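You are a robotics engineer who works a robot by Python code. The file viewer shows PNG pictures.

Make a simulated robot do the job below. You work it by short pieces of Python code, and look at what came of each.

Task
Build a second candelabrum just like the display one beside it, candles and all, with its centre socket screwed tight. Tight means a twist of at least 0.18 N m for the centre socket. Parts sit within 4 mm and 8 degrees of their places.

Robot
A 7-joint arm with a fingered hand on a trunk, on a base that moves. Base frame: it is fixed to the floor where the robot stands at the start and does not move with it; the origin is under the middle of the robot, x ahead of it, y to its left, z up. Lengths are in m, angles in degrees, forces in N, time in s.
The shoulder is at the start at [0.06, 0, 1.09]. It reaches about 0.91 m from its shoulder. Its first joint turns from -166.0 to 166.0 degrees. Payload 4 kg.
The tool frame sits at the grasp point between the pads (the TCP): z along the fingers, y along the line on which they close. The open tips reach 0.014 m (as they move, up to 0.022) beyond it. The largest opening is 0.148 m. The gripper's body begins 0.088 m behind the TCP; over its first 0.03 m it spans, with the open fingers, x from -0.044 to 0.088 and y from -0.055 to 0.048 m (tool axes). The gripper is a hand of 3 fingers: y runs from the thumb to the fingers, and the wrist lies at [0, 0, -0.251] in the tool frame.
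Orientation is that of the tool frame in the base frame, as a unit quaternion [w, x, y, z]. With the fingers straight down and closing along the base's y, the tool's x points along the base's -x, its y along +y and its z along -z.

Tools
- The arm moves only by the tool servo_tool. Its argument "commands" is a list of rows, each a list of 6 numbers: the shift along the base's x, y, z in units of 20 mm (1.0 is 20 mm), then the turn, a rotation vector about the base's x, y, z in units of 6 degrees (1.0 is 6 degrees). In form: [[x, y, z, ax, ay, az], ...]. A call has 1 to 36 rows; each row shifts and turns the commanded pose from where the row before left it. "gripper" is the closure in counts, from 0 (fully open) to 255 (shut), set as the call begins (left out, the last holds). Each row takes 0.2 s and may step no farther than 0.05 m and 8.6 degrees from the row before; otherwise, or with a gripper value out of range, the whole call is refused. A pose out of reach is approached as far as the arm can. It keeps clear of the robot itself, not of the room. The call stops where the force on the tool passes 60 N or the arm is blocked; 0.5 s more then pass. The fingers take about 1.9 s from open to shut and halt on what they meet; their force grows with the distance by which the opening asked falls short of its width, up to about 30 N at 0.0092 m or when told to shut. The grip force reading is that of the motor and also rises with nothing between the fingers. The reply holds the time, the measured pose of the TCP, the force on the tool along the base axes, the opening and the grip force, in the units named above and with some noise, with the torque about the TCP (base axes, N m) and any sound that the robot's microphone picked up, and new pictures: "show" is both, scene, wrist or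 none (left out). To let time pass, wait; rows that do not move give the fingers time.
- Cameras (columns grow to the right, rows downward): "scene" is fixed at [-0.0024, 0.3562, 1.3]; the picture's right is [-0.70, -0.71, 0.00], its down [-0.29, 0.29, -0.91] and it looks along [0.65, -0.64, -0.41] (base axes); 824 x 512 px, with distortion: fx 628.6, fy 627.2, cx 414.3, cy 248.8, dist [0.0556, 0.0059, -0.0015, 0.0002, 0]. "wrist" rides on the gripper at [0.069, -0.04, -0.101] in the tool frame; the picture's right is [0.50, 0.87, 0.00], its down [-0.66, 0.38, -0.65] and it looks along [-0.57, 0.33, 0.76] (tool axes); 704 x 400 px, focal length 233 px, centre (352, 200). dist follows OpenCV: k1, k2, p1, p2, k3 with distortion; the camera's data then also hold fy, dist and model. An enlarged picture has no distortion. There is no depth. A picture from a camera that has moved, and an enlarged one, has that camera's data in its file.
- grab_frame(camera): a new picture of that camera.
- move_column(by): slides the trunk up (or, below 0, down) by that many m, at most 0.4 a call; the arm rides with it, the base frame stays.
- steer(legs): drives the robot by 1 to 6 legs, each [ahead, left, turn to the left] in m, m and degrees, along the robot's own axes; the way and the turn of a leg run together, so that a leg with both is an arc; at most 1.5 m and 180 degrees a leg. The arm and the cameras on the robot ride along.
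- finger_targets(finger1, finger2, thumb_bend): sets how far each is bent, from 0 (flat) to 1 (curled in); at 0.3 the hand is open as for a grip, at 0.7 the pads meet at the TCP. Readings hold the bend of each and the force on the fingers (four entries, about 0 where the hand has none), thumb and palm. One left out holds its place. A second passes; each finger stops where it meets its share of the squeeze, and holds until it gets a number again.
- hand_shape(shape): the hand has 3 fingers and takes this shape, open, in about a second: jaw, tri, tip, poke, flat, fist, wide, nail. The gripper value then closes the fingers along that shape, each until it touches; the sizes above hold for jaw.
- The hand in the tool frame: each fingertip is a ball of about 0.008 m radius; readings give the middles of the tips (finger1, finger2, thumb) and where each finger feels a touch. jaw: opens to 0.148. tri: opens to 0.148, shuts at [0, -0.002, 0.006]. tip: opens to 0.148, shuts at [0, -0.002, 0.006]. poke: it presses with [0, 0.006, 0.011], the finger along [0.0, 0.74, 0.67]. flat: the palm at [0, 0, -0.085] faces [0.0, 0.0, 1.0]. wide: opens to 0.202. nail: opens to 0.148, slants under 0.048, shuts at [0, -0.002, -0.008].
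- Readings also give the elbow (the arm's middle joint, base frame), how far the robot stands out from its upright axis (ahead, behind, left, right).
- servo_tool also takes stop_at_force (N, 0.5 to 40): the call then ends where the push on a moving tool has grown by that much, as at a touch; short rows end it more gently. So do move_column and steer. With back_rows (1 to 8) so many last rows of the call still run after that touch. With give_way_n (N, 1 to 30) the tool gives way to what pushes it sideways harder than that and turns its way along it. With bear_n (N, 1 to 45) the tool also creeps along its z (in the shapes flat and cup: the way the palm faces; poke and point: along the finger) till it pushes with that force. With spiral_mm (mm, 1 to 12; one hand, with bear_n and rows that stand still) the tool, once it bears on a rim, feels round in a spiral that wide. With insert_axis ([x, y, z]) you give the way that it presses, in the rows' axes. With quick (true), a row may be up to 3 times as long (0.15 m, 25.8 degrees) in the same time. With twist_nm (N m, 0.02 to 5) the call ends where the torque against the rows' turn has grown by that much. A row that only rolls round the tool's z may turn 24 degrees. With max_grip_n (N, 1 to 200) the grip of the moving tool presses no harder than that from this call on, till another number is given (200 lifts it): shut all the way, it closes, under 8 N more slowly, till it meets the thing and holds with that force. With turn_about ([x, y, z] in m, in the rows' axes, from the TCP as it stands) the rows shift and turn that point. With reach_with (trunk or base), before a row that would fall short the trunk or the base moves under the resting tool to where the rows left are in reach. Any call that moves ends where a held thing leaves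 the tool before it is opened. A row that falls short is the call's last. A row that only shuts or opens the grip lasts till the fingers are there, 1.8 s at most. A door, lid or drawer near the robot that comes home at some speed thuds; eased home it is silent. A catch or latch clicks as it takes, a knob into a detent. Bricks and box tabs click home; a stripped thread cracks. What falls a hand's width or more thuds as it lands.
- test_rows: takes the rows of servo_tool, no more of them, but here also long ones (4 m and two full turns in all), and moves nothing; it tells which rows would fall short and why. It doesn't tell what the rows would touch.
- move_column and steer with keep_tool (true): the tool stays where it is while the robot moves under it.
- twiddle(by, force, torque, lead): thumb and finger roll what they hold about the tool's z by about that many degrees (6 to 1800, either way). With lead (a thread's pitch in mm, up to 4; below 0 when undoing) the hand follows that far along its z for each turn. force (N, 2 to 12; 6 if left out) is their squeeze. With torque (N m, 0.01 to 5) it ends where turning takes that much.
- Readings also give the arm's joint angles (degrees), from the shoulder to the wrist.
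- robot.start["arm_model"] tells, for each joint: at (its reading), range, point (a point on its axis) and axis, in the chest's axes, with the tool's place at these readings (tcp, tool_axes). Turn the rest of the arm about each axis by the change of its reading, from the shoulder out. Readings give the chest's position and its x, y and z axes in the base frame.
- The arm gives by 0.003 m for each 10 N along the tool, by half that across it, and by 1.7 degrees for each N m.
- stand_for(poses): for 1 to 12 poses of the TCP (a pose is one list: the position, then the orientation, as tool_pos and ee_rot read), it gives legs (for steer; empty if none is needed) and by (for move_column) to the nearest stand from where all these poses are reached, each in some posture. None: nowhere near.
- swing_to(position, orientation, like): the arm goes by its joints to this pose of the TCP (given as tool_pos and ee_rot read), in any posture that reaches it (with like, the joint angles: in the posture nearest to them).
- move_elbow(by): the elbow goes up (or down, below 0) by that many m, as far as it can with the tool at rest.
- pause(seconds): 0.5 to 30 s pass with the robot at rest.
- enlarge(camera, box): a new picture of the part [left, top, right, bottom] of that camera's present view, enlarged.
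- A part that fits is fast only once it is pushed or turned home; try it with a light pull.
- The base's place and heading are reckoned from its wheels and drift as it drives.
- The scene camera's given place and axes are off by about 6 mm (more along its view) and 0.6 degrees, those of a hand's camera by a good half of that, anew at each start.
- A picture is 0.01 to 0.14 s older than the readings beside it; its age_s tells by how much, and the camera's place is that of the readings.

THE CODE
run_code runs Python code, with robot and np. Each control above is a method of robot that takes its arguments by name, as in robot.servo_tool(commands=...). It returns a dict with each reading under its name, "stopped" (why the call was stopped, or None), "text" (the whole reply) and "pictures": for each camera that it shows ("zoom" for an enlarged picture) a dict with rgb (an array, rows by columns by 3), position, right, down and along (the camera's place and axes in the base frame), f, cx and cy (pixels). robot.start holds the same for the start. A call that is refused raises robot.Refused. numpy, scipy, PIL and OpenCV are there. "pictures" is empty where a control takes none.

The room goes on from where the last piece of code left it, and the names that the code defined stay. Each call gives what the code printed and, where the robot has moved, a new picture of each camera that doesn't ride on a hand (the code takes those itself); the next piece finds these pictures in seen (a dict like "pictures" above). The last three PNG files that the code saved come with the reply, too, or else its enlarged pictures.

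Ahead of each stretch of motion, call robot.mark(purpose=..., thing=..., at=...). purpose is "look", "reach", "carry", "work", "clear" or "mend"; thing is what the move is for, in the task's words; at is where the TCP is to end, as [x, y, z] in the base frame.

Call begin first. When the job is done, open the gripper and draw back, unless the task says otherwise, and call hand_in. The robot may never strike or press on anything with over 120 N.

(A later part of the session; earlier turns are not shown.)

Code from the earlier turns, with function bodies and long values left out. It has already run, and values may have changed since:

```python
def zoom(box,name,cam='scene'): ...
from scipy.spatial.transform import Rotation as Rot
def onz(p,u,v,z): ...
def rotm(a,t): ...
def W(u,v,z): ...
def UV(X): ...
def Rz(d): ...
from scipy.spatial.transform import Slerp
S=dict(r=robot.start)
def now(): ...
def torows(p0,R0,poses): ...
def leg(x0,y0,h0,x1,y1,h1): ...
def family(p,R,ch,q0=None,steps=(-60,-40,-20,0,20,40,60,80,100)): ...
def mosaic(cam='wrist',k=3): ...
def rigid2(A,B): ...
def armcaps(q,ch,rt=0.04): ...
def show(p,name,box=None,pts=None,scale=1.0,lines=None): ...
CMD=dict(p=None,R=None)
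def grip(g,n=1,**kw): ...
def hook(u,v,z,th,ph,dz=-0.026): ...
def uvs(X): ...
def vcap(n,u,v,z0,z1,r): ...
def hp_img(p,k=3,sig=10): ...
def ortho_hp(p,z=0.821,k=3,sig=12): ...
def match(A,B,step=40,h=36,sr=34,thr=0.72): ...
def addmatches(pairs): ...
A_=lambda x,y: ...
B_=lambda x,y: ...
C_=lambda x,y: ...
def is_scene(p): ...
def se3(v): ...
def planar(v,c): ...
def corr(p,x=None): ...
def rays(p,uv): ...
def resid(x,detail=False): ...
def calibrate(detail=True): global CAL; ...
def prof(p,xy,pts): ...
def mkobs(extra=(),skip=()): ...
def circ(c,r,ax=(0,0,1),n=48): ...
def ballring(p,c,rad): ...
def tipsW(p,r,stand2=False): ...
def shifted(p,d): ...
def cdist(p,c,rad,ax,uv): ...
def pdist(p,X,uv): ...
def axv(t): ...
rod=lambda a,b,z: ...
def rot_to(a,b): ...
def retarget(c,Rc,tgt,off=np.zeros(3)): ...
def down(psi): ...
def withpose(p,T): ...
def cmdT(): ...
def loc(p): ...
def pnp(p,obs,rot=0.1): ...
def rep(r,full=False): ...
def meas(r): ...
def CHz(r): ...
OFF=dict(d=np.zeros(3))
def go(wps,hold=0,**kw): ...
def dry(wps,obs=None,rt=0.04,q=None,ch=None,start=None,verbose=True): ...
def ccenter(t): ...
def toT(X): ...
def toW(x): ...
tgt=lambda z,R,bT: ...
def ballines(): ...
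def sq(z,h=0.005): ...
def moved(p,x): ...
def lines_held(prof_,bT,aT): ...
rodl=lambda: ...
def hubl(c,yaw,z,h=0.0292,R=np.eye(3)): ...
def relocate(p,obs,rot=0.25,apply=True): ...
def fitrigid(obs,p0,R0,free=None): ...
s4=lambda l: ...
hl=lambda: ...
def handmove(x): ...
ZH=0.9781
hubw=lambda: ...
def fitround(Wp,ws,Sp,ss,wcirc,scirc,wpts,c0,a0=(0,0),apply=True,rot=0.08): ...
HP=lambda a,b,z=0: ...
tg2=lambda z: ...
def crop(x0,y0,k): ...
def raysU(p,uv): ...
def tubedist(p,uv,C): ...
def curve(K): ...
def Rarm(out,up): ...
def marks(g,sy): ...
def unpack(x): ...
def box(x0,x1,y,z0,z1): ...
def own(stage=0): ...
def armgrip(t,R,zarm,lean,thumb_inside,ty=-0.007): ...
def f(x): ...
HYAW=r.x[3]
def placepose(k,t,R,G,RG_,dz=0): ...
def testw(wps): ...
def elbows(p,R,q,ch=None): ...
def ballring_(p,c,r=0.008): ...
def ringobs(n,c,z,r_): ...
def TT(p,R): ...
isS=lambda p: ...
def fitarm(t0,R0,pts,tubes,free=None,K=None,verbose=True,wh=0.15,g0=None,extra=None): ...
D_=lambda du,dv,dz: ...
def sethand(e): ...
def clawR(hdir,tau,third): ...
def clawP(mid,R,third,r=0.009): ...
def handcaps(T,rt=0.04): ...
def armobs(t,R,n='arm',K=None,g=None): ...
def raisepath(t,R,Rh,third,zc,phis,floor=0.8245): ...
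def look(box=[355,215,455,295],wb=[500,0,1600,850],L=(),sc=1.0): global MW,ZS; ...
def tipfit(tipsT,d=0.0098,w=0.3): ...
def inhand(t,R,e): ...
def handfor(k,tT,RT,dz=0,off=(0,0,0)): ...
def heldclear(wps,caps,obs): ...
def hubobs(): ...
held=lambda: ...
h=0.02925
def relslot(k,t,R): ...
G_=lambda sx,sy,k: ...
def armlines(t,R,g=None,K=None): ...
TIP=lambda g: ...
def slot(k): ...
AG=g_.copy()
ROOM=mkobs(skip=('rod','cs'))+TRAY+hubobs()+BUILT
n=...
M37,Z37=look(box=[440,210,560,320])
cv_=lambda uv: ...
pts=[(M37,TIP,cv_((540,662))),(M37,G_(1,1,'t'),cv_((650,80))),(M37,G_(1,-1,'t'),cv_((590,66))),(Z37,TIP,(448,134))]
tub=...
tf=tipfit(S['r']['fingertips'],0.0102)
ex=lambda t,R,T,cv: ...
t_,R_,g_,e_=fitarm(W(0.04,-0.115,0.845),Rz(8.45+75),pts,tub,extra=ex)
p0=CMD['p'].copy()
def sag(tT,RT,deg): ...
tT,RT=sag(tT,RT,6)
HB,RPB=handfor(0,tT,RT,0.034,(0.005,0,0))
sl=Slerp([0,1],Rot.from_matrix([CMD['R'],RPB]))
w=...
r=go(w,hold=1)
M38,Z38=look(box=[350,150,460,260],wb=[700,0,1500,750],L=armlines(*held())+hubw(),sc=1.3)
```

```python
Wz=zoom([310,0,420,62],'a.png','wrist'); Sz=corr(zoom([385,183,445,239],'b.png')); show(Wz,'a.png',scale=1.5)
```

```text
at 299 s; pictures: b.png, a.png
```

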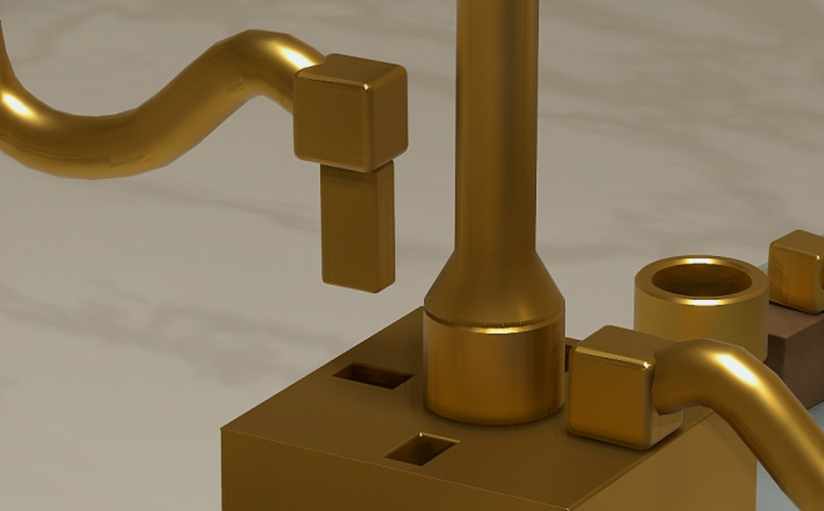

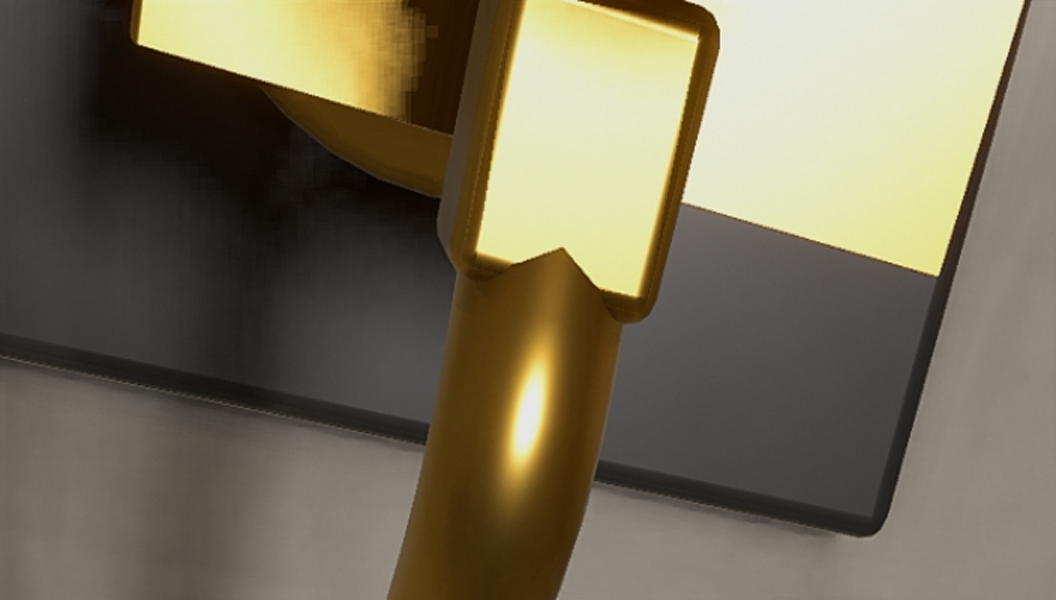

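```python
s=1.5
pts=[(Sz,G_(1,1,'t'),(293,70)),(Sz,G_(-1,1,'t'),(370,86)),(Sz,G_(-1,-1,'t'),(408,66)),(Sz,G_(1,-1,'t'),(331,52)),(Sz,G_(1,1,'b'),(293,158)),(Sz,G_(-1,1,'b'),(370,175)),(Sz,G_(-1,-1,'b'),(408,149)),(Sz,G_(1,1,'p'),(322,283)),(Sz,G_(-1,1,'p'),(376,294)),(Sz,G_(-1,-1,'p'),(395,281)),
     (Wz,G_(-1,1,'t'),np.array((724,15))/s),(Wz,G_(1,1,'t'),np.array((649,330))/s),(Wz,G_(1,-1,'t'),np.array((456,274))/s),(M38,TIP,np.array((445,843))/1.3+[700,0])]
tub=[(Z38,[(226,60),(227,140),(236,195),(285,227),(330,212)]),(M38,np.array([(513,150),(495,240),(465,320),(440,410),(429,500),(431,590)])/1.3+[700,0])]
hw=[(HP(h,-h),(130,44)),(HP(h,h),(937,277))]
tf=tipfit(S['r']['fingertips'],0.0098)
ex=lambda t,R,T,cv:np.r_[tf(t,R,T),np.concatenate([pdist(cv(Wz),X,np.array(uv)/s) for X,uv in hw]),cdist(cv(M38),t+R@[AG[6],0,0.0699],0.0111,R[:,2],np.array([(360,748),(524,750),(395,800),(490,800)])/1.3+[700,0])]
t_,R_,g_,e_=fitarm(*held(),pts,tub,extra=ex,wh=0.08)
tT,RT=inhand(t_,R_,e_); relslot(0,t_,R_)
print('slot corners from scene',[(Rz(-HYAW)@(onz(Sz,*uv,ZH)-HP(0,0))*1000).round(1).tolist() for uv in [(332,376),(354,362),(413,376),(391,391),(220,428)]])
show(withpose(Wz,handmove(e_)),'a.png',lines=armlines(t_,R_,g_)+hubw(),scale=1.5); show(Sz,'b.png',lines=armlines(t_,R_,g_)+hubw())
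```

```text
arm [0.1249 0.1144 1.011 ] axes(uv)
 [[ 0.995 -0.099 -0.008]
 [ 0.099  0.995  0.008]
 [ 0.007 -0.009  1.   ]] 
 hand err [ 0.9 -1.9 -1.1] [-0.16 -0.1  -0.24] g [ 6.6  5.6 12.8  4.6  3.1 20.1 72.3 87.2  4.8 69.9 11.1  1.1] 
 res [ 0.   0.4 -0.   0.4  0.2  0.2  0.4 -0.1  0.  -0.5 -0.1 -0.5  0.1  0.1 -0.4 -0.4 -0.6 -0.2 -0.2 -0.2 -0.   0.3 -0.  -0.2 -0.  -0.1  0.4 -0.1  0.3  0.1  0.6
  0.9  1.4  0.1  0.2  0.   0.2  0.1  0.   0.  -0.1  0.4 -0.1 -0.3 -0.   0.3 -0.4 -0.1 -0.3  0.2]
in tool t [ 0.067  -0.0254  0.064 ] axes
 [[-0.956  0.291  0.041]
 [ 0.292  0.955  0.043]
 [-0.027  0.053 -0.998]] tilt in hand 3.4 tilt world 0.7 tips in arm [[0.0661, 0.0076, 0.0573], [0.0808, 0.0041, 0.0566], [0.0689, -0.0105, 0.0558]]
peg end in slot frame mm [ 5.2 -3.5 12.8] root [ 5.  -3.3 32.9] turn deg [-0.5 -0.4  0.2]
slot corners from scene [[25.7, 4.3, 0.0], [26.0, -2.2, 0.0], [15.5, -2.2, 0.0], [15.2, 4.6, 0.0], [28.6, 30.3, 0.0]]
at 299 s; pictures: a.png, b.png
```

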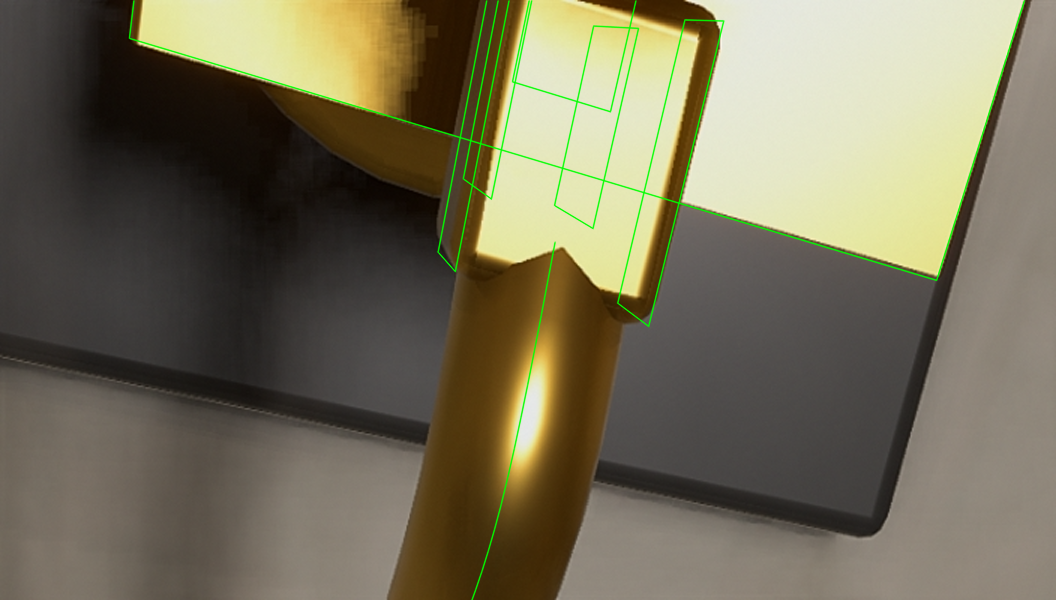

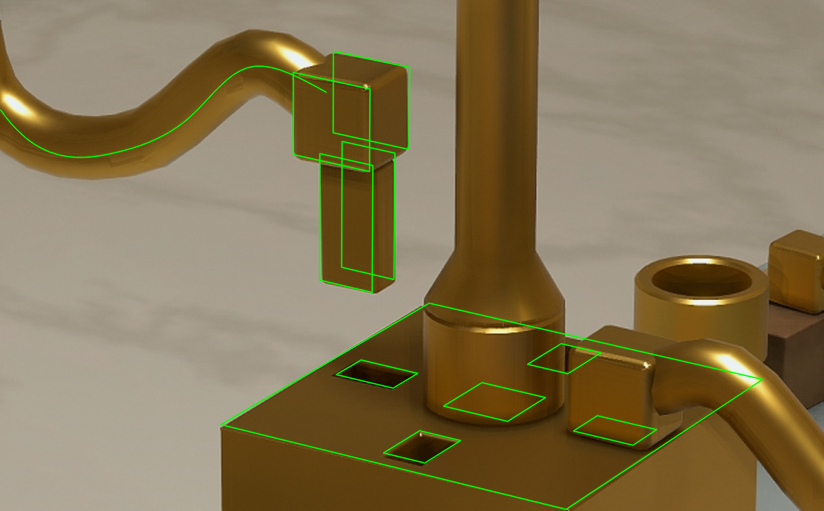

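```python
sethand(e_)
H2,R2_=handfor(0,tT,RT,AG[5]+0.0022,(0.0002,0.0002,0))
r=go([(H2+[0,0,0.005],R2_,0.03,0.002),(H2,R2_,0.015)],hold=1)
Wz=zoom([310,0,420,62],'a.png','wrist'); Sz=corr(zoom([385,192,445,240],'b.png')); show(Wz,'a.png',scale=1.5); show(Sz,'c.png',lines=armlines(*held())+hubw())
```

```text
t 299.6 stop  | uv [0.1896 0.1281 1.0637] F [-0.7, -0.3, -0.5] T [-0.01, 0.0, -0.01] gap 0.0075 grip 11.1 ff [9.4, 8.5, 12.7, 0.1] 
  q [46.5, 38.6, 84.9, 101.6, 143.7, -78.1, 118.4] tips [[0.0084, 0.0037, 0.0054], [-0.0067, 0.0046, 0.0056], [0.0003, -0.0129, 0.0059]] touch [[0.0044, 0.0007, 0.0058], [-0.0027, -0.0005, 0.0048], [0.0004, -0.0096, 0.0041]]
  cmd-meas mm [ 2.7 -1.7  0.2] deg [ 0.16 -0.5   0.56]
at 300 s; pictures: scene, b.png, a.png, c.png
```

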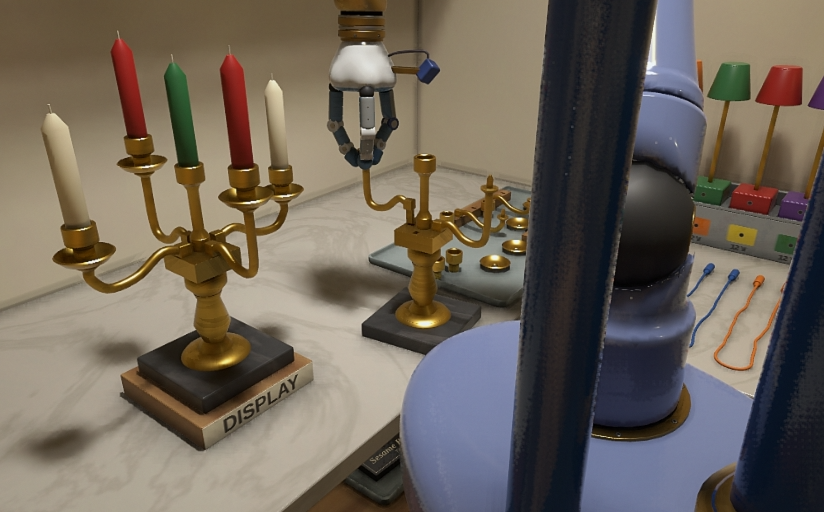

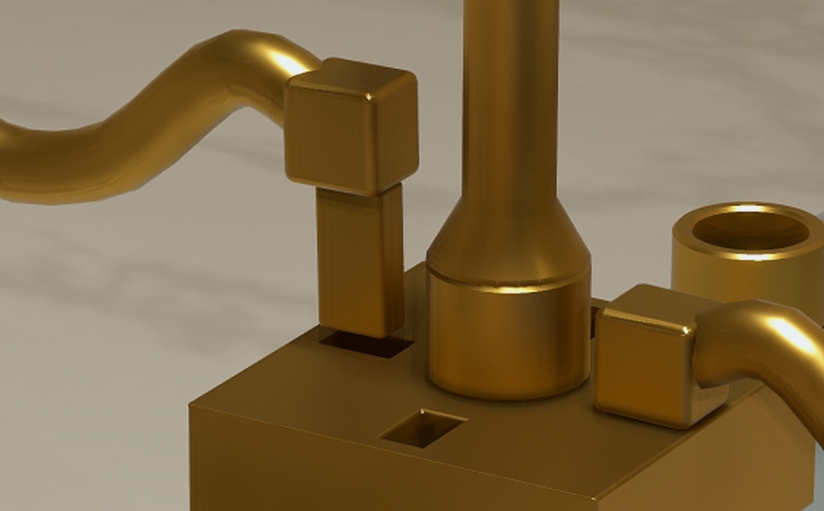

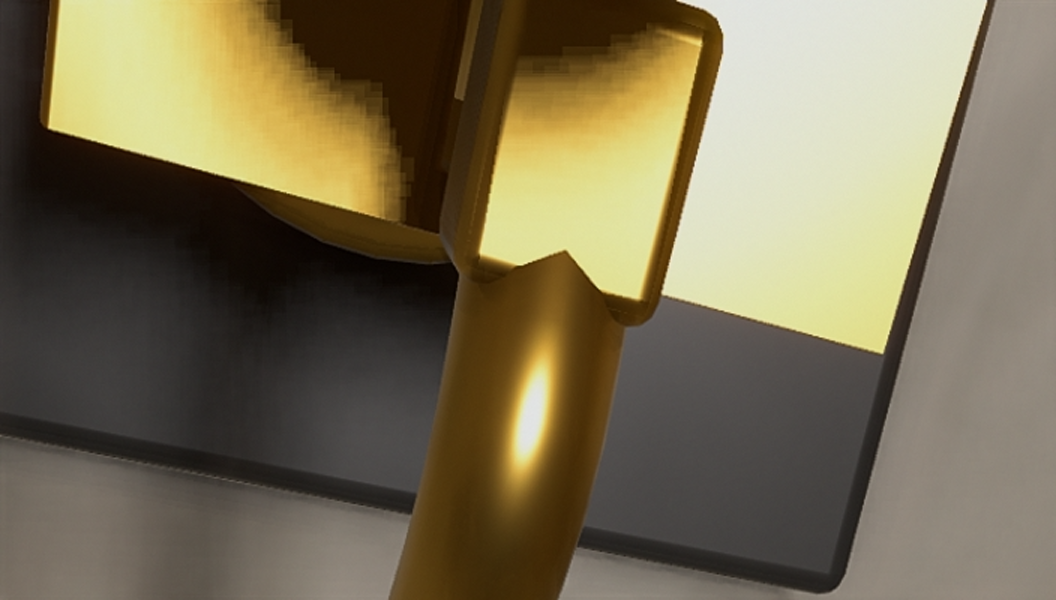

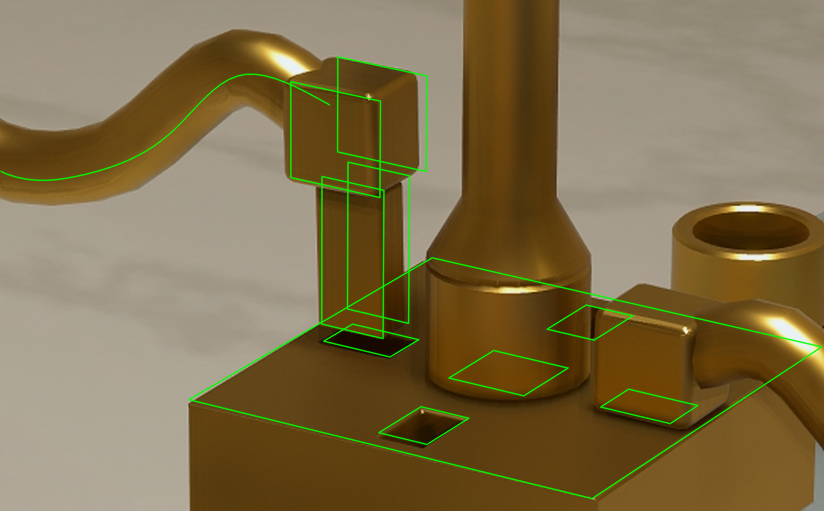

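```python
pts=[(Sz,G_(1,1,'t'),(283,79)),(Sz,G_(-1,1,'t'),(372,97)),(Sz,G_(-1,-1,'t'),(416,73)),(Sz,G_(1,-1,'t'),(328,57)),(Sz,G_(1,1,'b'),(286,180)),(Sz,G_(-1,1,'b'),(375,198)),(Sz,G_(-1,-1,'b'),(419,168)),(Sz,G_(1,1,'p'),(320,327)),(Sz,G_(-1,1,'p'),(384,340)),(Sz,G_(-1,-1,'p'),(404,325)),
     (Wz,G_(-1,1,'t'),np.array((727,17))/s),(Wz,G_(1,1,'t'),np.array((652,333))/s),(Wz,G_(1,-1,'t'),np.array((459,277))/s)]
hw=[(HP(h,-h),(39,127)),(HP(h,h),(885,354))]
midT0=tT+RT@[AG[6],0,0.055]
ex=lambda t,R,T,cv:np.r_[(T[:3,:3].T@(t+R@[AG[6],0,0.055]-T[:3,3])-midT0),np.concatenate([pdist(cv(Wz),X,np.array(uv)/s) for X,uv in hw])]
t_,R_,g_,e_=fitarm(*held(),pts,[],extra=ex,wh=0.08)
tT,RT=inhand(t_,R_,e_); relslot(0,t_,R_)
show(withpose(Wz,handmove(e_)),'a.png',lines=armlines(t_,R_,g_)+hubw(),scale=1.5)
```

```text
arm [0.1197 0.1186 1.0008] axes(uv)
 [[ 0.995 -0.094  0.02 ]
 [ 0.094  0.996  0.   ]
 [-0.02   0.002  1.   ]] 
 hand err [ 0.5  1.  -1. ] [-0.21  0.36 -0.27] g [ 6.6  5.6 12.8  4.6  3.1 20.1 72.3 87.2  4.8 69.9 11.1  1.1] 
 res [ 0.   0.3  0.1  0.3  0.4  0.2  0.3  0.  -0.1 -0.2 -0.1 -0.2  0.2  0.3 -0.2 -0.2 -0.5 -0.2  0.2 -0.2  0.1  0.2  0.  -0.3 -0.  -0.2 -0.5  0.3  0.  -0.1 -0.4
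  0.1  0.3]
in tool t [ 0.0672 -0.0253  0.0631] axes
 [[-0.955  0.294  0.028]
 [ 0.295  0.955  0.043]
 [-0.014  0.05  -0.999]] tilt in hand 2.9 tilt world 1.2 tips in arm [[0.0655, 0.0075, 0.0572], [0.0802, 0.004, 0.0567], [0.0684, -0.0107, 0.0558]]
peg end in slot frame mm [-0.1  1.5  2.6] root [ 0.3  1.4 22.7] turn deg [ 0.1  1.2 -0.1]
at 300 s; pictures: a.png
```

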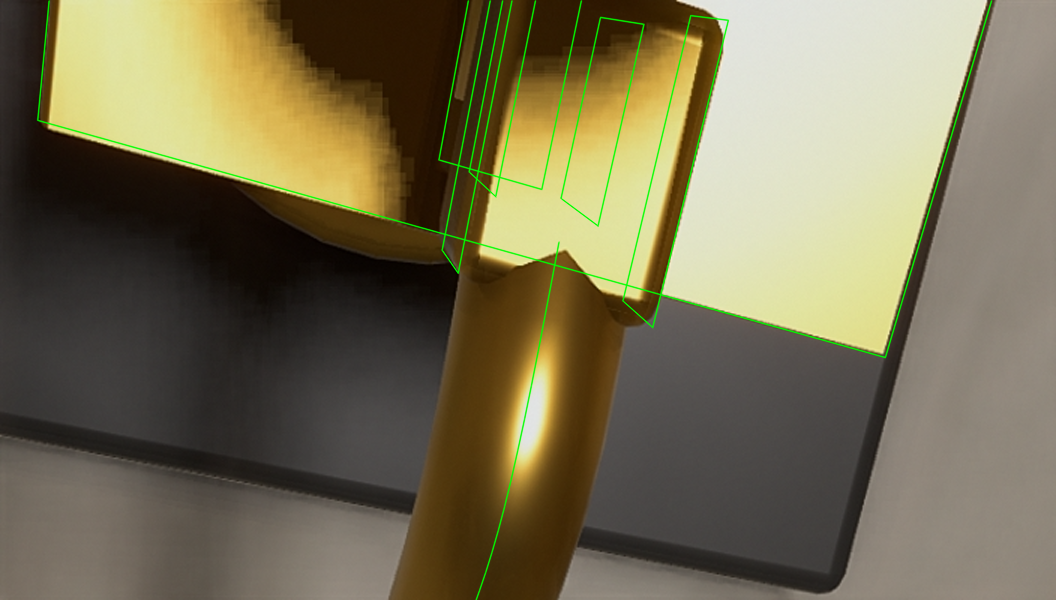

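```python
sethand(e_); ts,Rs=slot(0); R=CMD['R']
p1=CMD['p']+Rs@[0.0001,-0.0012,-0.001]
r=go([(p1,R,0.006,0.0003),(p1-[0,0,0.006],R,0.008)],stop_at_force=3)
Wz=zoom([310,0,420,62],'a.png','wrist'); Sz=corr(zoom([385,192,445,240],'b.png'))
```

```text
t 301.0 stop  | uv [0.1918 0.1268 1.0578] F [1.1, 0.1, 0.4] T [0.01, -0.03, 0.0] gap 0.0076 grip 11.3 ff [8.9, 8.1, 12.6, 0.1] 
  q [46.4, 38.9, 84.4, 102.1, 143.3, -77.3, 118.4] tips [[0.0084, 0.0037, 0.0054], [-0.0067, 0.0046, 0.0056], [0.0003, -0.0129, 0.0059]] touch [[0.0035, 0.001, 0.0055], [-0.0036, 0.0005, 0.0063], [0.0002, -0.0077, 0.0047]]
  cmd-meas mm [ 1.9 -1.2 -2. ] deg [ 0.42 -0.95  0.8 ]
at 301 s; pictures: scene, a.png, b.png
```

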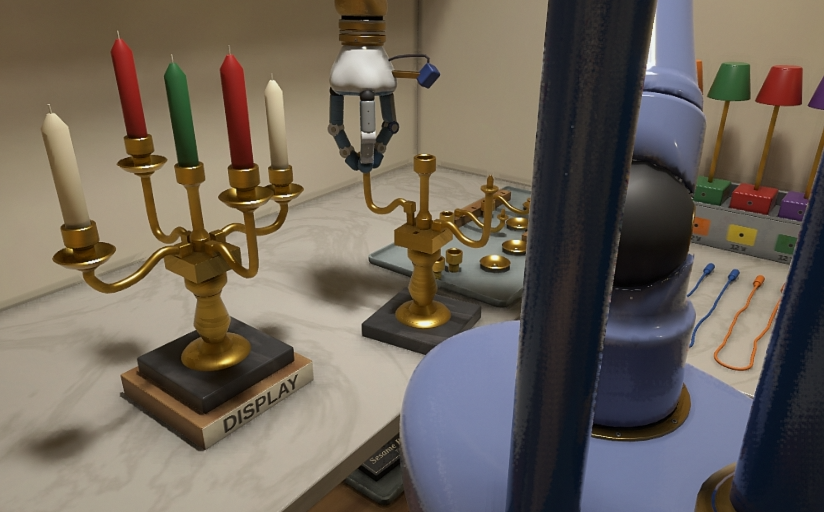

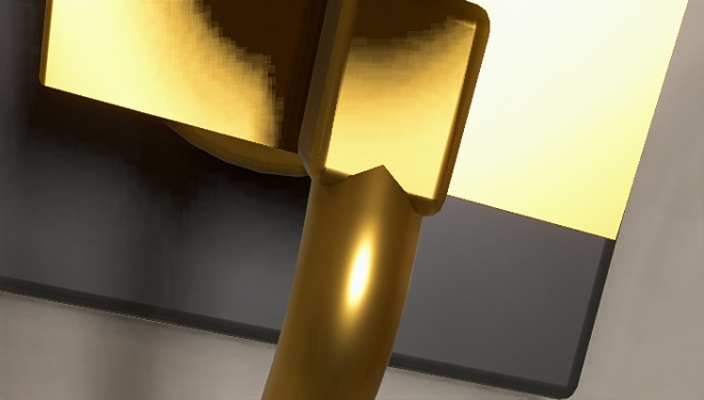

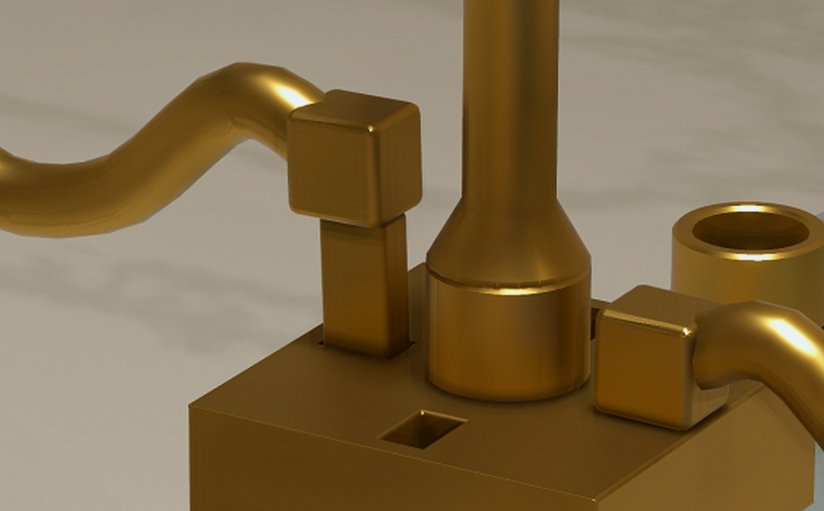

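```python
p0=CMD['p'].copy()
r=go([(p0+Rs@[-0.0013,0,-0.006],R,0.012,0.002),(p0+Rs@[-0.0015,0,-0.0195],R,0.015)],stop_at_force=4)
Sz=corr(zoom([385,192,445,240],'b.png')); Sz2=corr(zoom([340,150,460,250],'c.png'))
```

```text
t 302.0 stop stopped in row 2: the force on the tool changed by as much as was asked; the commanded pos | uv [0.1925 0.1262 1.0574] F [0.8, 0.3, 0.9] T [0.0, -0.04, 0.0] gap 0.0079 grip 11.1 ff [9.4, 8.9, 12.7, 0.0] 
  q [46.3, 38.9, 84.2, 102.1, 143.3, -77.2, 118.3] tips [[0.0084, 0.0037, 0.0054], [-0.0083, 0.0036, 0.0057], [-0.0003, -0.0132, 0.0053]] touch [[0.0039, 0.0002, 0.0047], [-0.0038, -0.0007, 0.0057], [0.0, -0.0077, 0.0052]]
  stopped at [0.1933 0.1255 1.0546] short of the end by mm [ -1.5  -0.4 -19.5]
at 302 s; pictures: scene, b.png, c.png
```

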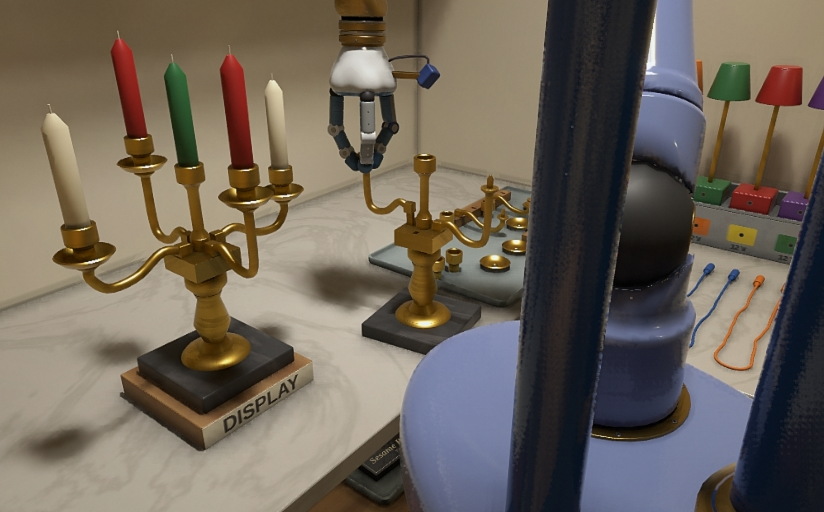

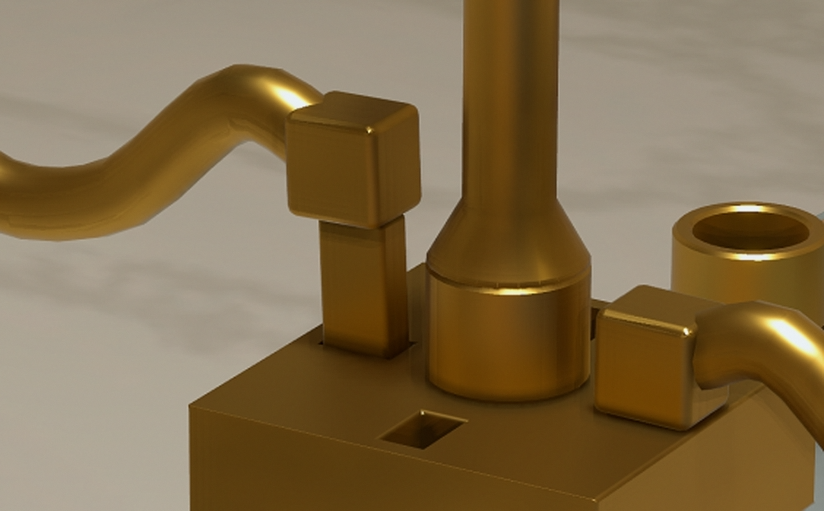

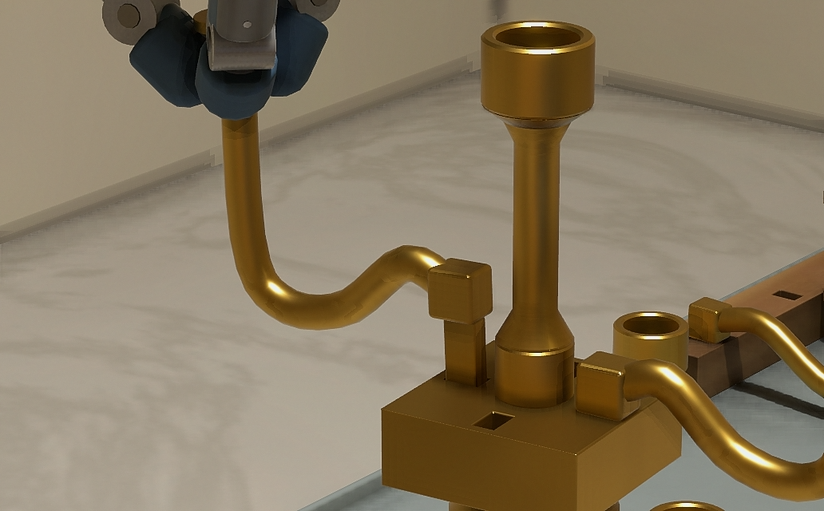

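```python
Wz=zoom([310,0,420,62],'a.png','wrist'); show(Wz,'a.png',scale=1.5)
Sz3=corr(zoom([398,212,428,232],'b.png'))
```

```text
at 302 s; pictures: a.png, b.png
```

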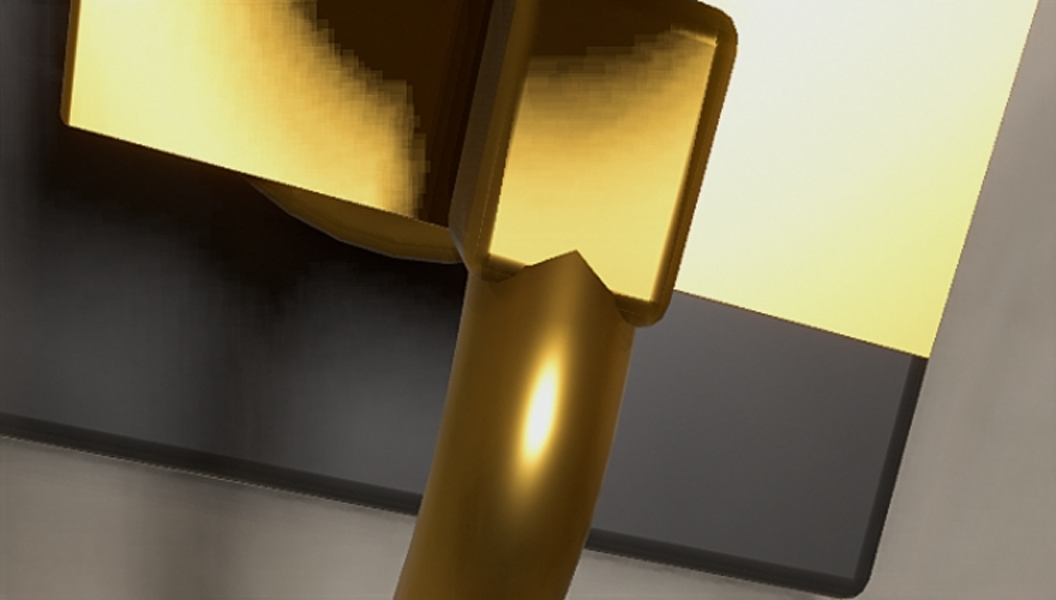

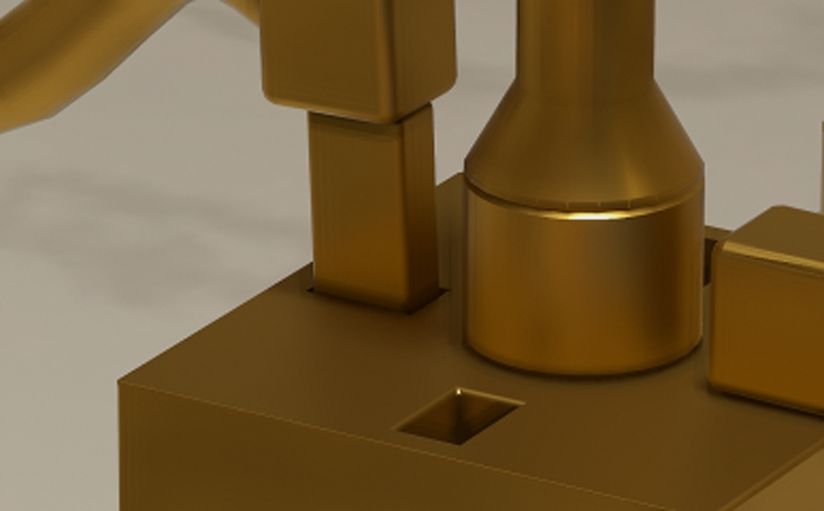

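```python
pts=[(Sz,G_(1,1,'t'),(286,111)),(Sz,G_(-1,1,'t'),(374,129)),(Sz,G_(-1,-1,'t'),(419,105)),(Sz,G_(1,-1,'t'),(331,89)),(Sz,G_(1,1,'b'),(288,212)),(Sz,G_(-1,1,'b'),(377,230)),(Sz,G_(-1,-1,'b'),(422,200)),
     (Wz,G_(-1,1,'t'),np.array((743,19))/s),(Wz,G_(1,1,'t'),np.array((661,334))/s),(Wz,G_(1,-1,'t'),np.array((468,277))/s)]
hw=[(HP(h,-h),(59,124)),(HP(h,h),(929,359))]
tub=[(Sz2,[(240,125),(242,180),(245,230),(258,280),(300,311),(345,301)])]
midT0=tT+RT@[AG[6],0,0.055]
ex=lambda t,R,T,cv:np.r_[(T[:3,:3].T@(t+R@[AG[6],0,0.055]-T[:3,3])-midT0),np.concatenate([pdist(cv(Wz),X,np.array(uv)/s) for X,uv in hw])]
t_,R_,g_,e_=fitarm(*held(),pts,tub,extra=ex,wh=0.08)
tT,RT=inhand(t_,R_,e_); relslot(0,t_,R_)
```

```text
arm [0.1203 0.1175 0.9963] axes(uv)
 [[ 0.997 -0.08   0.01 ]
 [ 0.08   0.997  0.005]
 [-0.01  -0.005  1.   ]] 
 hand err [ 0.2 -0.7  3.1] [ 0.06 -0.26 -0.17] g [ 6.6  5.6 12.8  4.6  3.1 20.1 72.3 87.2  4.8 69.9 11.1  1.1] 
 res [-0.1  0.1 -0.   0.3  0.3  0.1  0.3 -0.3 -0.2 -0.6 -0.3 -0.3 -0.1  0.1 -0.2  0.4  0.  -0.2  0.  -0.1  0.2  0.2  0.1  0.4  0.4  0.9  0.2 -0.  -0.1  0.2 -0.1
 -0.1  0.2]
in tool t [ 0.0673 -0.0248  0.0634] axes
 [[-0.959  0.283  0.034]
 [ 0.284  0.958  0.048]
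 [-0.019  0.055 -0.998]] tilt in hand 3.4 tilt world 0.6 tips in arm [[0.0657, 0.0074, 0.0572], [0.0817, 0.0026, 0.0564], [0.0692, -0.0113, 0.0562]]
peg end in slot frame mm [ 0.6  0.2 -1.9] root [ 0.8  0.3 18.2] turn deg [-0.3  0.6 -0.9]
at 302 s; pictures: none, as the robot has not moved
```

```python
sethand(e_); OFF['d']=CMD['p']-meas(S['r']); R=CMD['R']; p0=CMD['p'].copy()
r=go([(p0+Rs@[0.0004,0.0008,0.0004],R,0.004,0.0002),(p0+Rs@[0.0004,0.0008,-0.005],R,0.005)],stop_at_force=4)
Wz=zoom([310,0,420,62],'a.png','wrist'); show(Wz,'a.png',scale=1.5); Sz=corr(zoom([385,192,445,240],'b.png'))
```

```text
t 303.9 stop  | uv [0.1928 0.1276 1.052 ] F [-0.2, 1.1, -0.4] T [0.0, 0.0, 0.03] gap 0.007 grip 11.2 ff [9.1, 7.7, 12.4, 0.1] 
  q [46.0, 39.1, 83.8, 102.5, 143.1, -76.6, 118.6] tips [[0.0084, 0.0037, 0.0054], [-0.0069, 0.0033, 0.0065], [0.0, -0.0127, 0.0055]] touch [[0.0037, 0.0005, 0.0049], [-0.0031, -0.0005, 0.0062], [-0.0002, -0.008, 0.0049]]
  cmd-meas mm [ 1.6 -1.6  1.4] deg [ 0.17 -0.58  0.91]
at 304 s; pictures: scene, a.png, b.png
```

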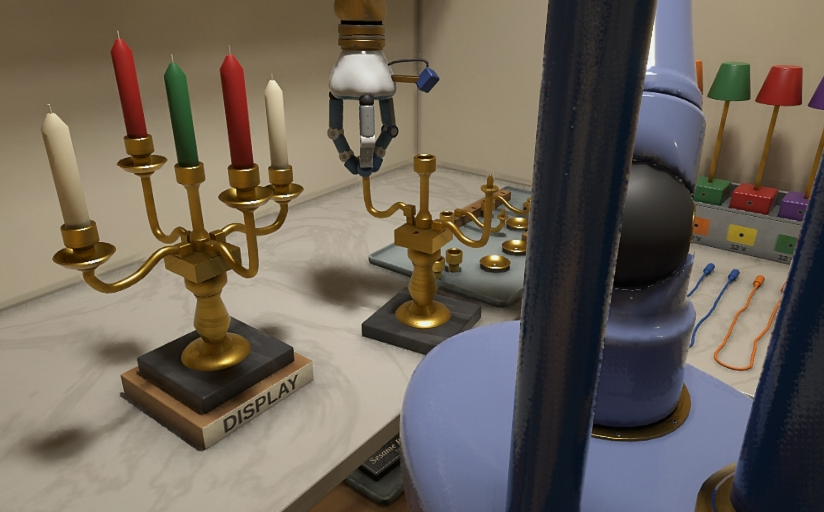

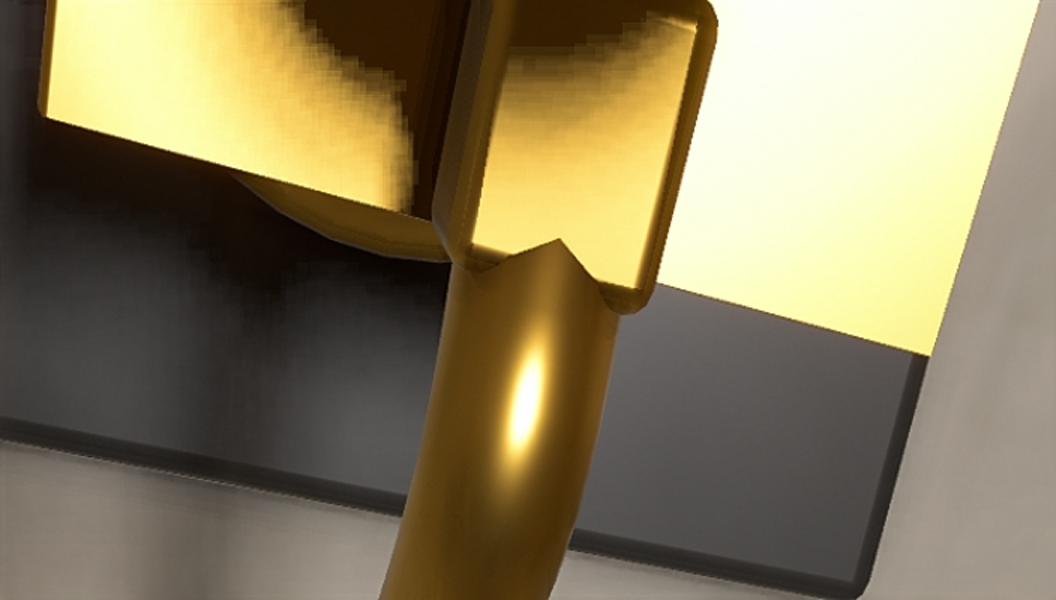

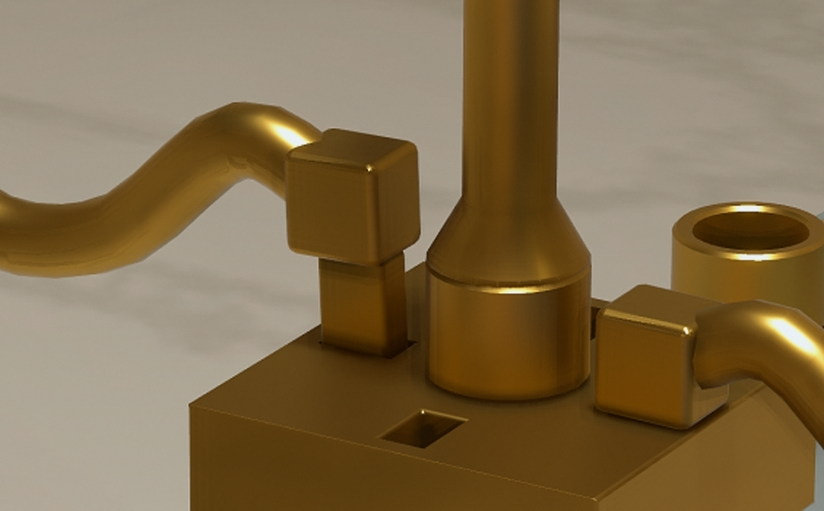

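```python
p0=CMD['p'].copy()
r=go([(p0+Rs@[-0.0008,-0.0002,-0.005],R,0.008,0.002),(p0+Rs@[-0.0018,-0.0002,-0.0145],R,0.012)],stop_at_force=4)
Wz=zoom([310,0,420,62],'a.png','wrist'); show(Wz,'a.png',scale=1.5); Sz=corr(zoom([385,192,445,240],'b.png'))
```

```text
t 306.2 stop stopped in row 8: the force on the tool changed by as much as was asked; the commanded pos | uv [0.1911 0.1279 1.0425] F [-0.2, 0.0, 0.3] T [0.0, -0.07, 0.0] gap 0.008 grip 10.9 ff [10.0, 7.7, 13.6, 0.1] 
  q [45.9, 39.4, 82.9, 103.9, 142.5, -75.0, 119.0] tips [[0.0084, 0.0037, 0.0054], [-0.0069, 0.0033, 0.0065], [-0.0008, -0.0128, 0.0049]] touch [[0.0037, 0.0003, 0.0053], [-0.0031, 0.0004, 0.0055], [-0.0002, -0.0079, 0.0037]]
  stopped at [0.1925 0.1253 1.043 ] short of the end by mm [-0.5 -0.1 -4.8]
at 306 s; pictures: scene, a.png, b.png
```

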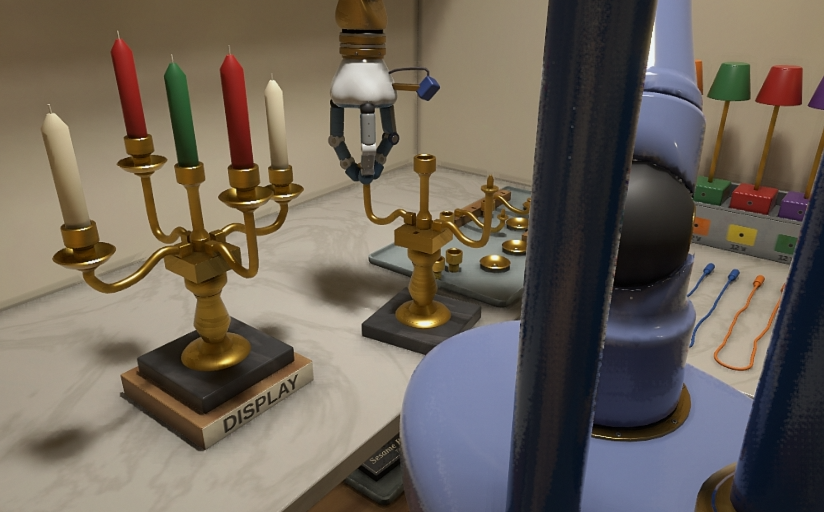

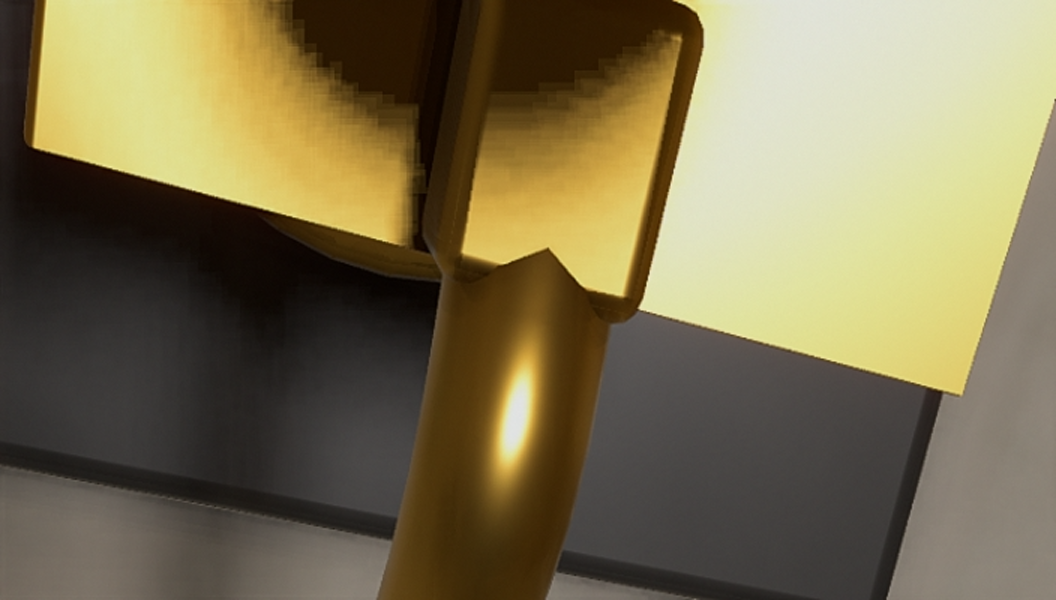

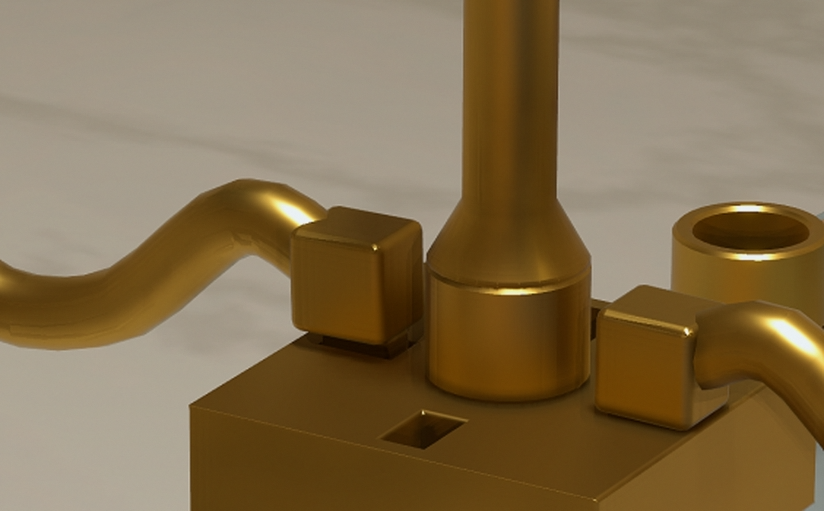

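```python
p0=CMD['p'].copy()
r=go([(p0+Rs@[0.0001,-0.0011,0.0002],R,0.004,0.0002),(p0+Rs@[0.0,-0.0011,-0.0045],R,0.006)],stop_at_force=4)
Wz=zoom([310,0,420,62],'a.png','wrist'); show(Wz,'a.png',scale=1.5); Sz=corr(zoom([385,192,445,240],'b.png'))
```

```text
t 307.8 stop stopped in row 5: the force on the tool changed by as much as was asked; the commanded pos | uv [0.1897 0.1261 1.0421] F [0.2, 1.1, 1.3] T [0.03, -0.04, 0.01] gap 0.0083 grip 11.5 ff [10.6, 8.0, 13.7, 0.0] 
  q [46.1, 39.4, 82.9, 103.9, 142.5, -75.0, 118.7] tips [[0.0084, 0.0037, 0.0054], [-0.0084, 0.0036, 0.0051], [-0.0008, -0.0128, 0.0049]] touch [[0.0043, 0.0, 0.0051], [-0.0043, -0.0001, 0.0053], [-0.0006, -0.0084, 0.0039]]
  stopped at [0.1926 0.1242 1.0423] short of the end by mm [-0.1 -0.  -3.9]
at 308 s; pictures: scene, a.png, b.png
```

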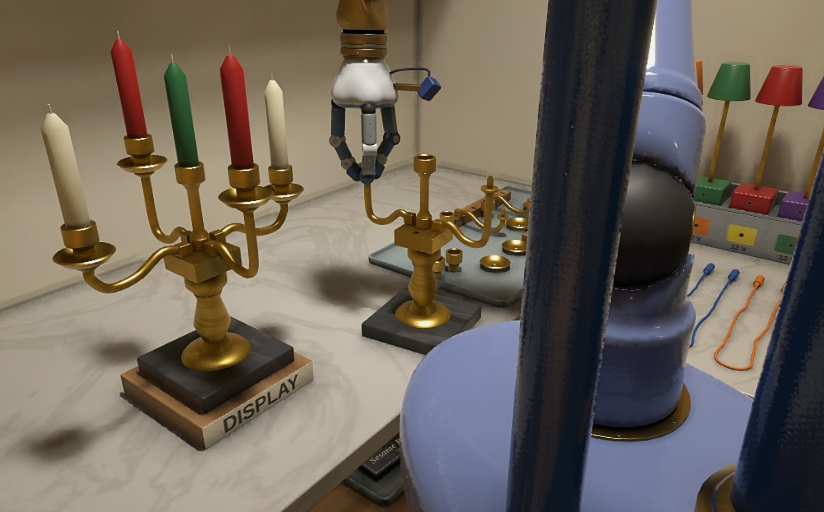

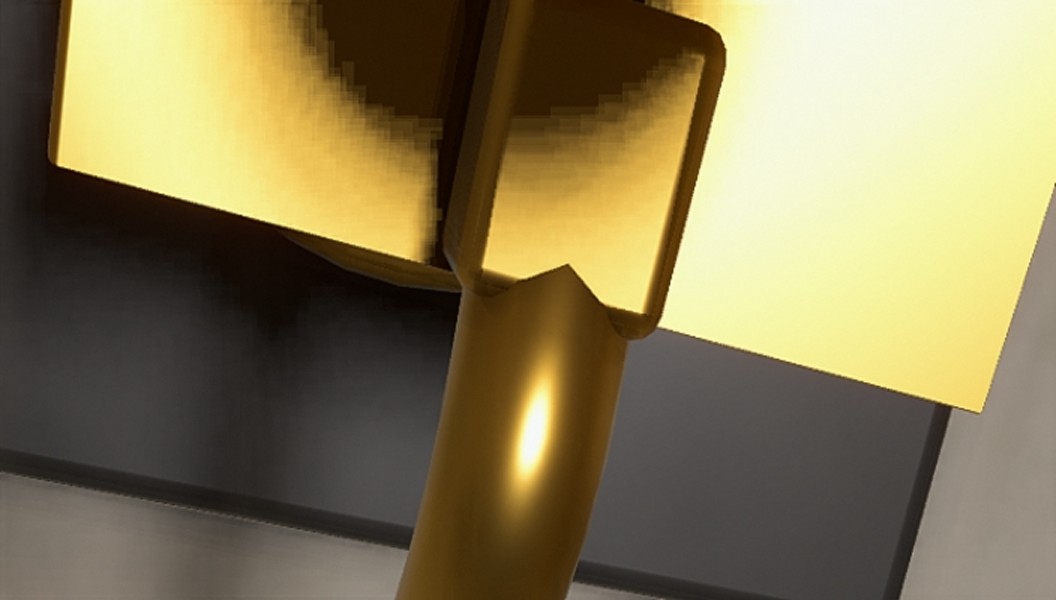

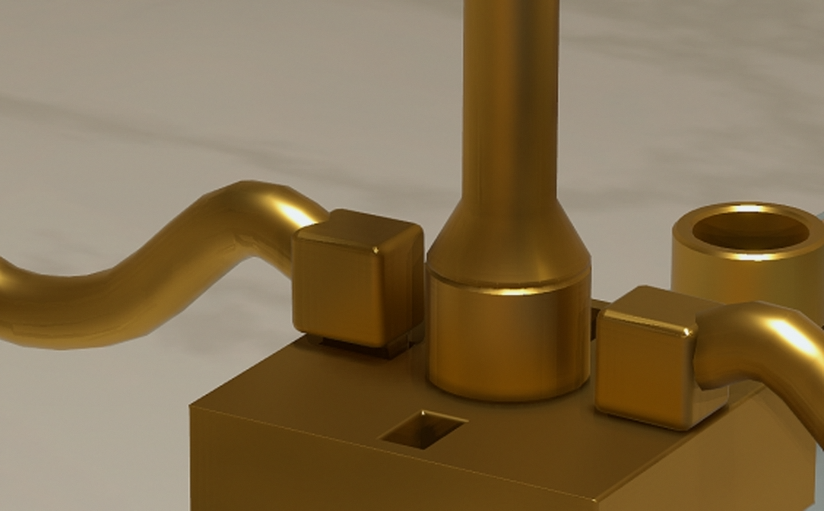

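```python
p0=CMD['p'].copy()
r=go([(p0+Rs@[0.0013,0.0001,0.0005],R,0.004,0.0002),(p0+Rs@[0.0013,0.0001,-0.004],R,0.005)],stop_at_force=4)
Wz=zoom([310,0,420,62],'a.png','wrist'); show(Wz,'a.png',scale=1.5); Sz=corr(zoom([385,192,445,240],'b.png'))
```

```text
t 309.6 stop stopped in row 7: the force on the tool changed by as much as was asked; the commanded pos | uv [0.1908 0.1269 1.0411] F [-0.8, 0.2, -0.9] T [0.04, -0.04, 0.01] gap 0.0079 grip 10.9 ff [10.2, 7.0, 12.9, 0.1] 
  q [45.8, 39.4, 82.7, 103.8, 142.5, -75.0, 118.8] tips [[0.0084, 0.0037, 0.0054], [-0.0084, 0.0036, 0.0051], [-0.0008, -0.0128, 0.0049]] touch [[0.0037, 0.0005, 0.005], [-0.0029, -0.0002, 0.0061], [0.0001, -0.0092, 0.0041]]
  stopped at [0.1926 0.1242 1.0423] short of the end by mm [ 1.2  0.4 -4. ]
at 310 s; pictures: scene, a.png, b.png
```

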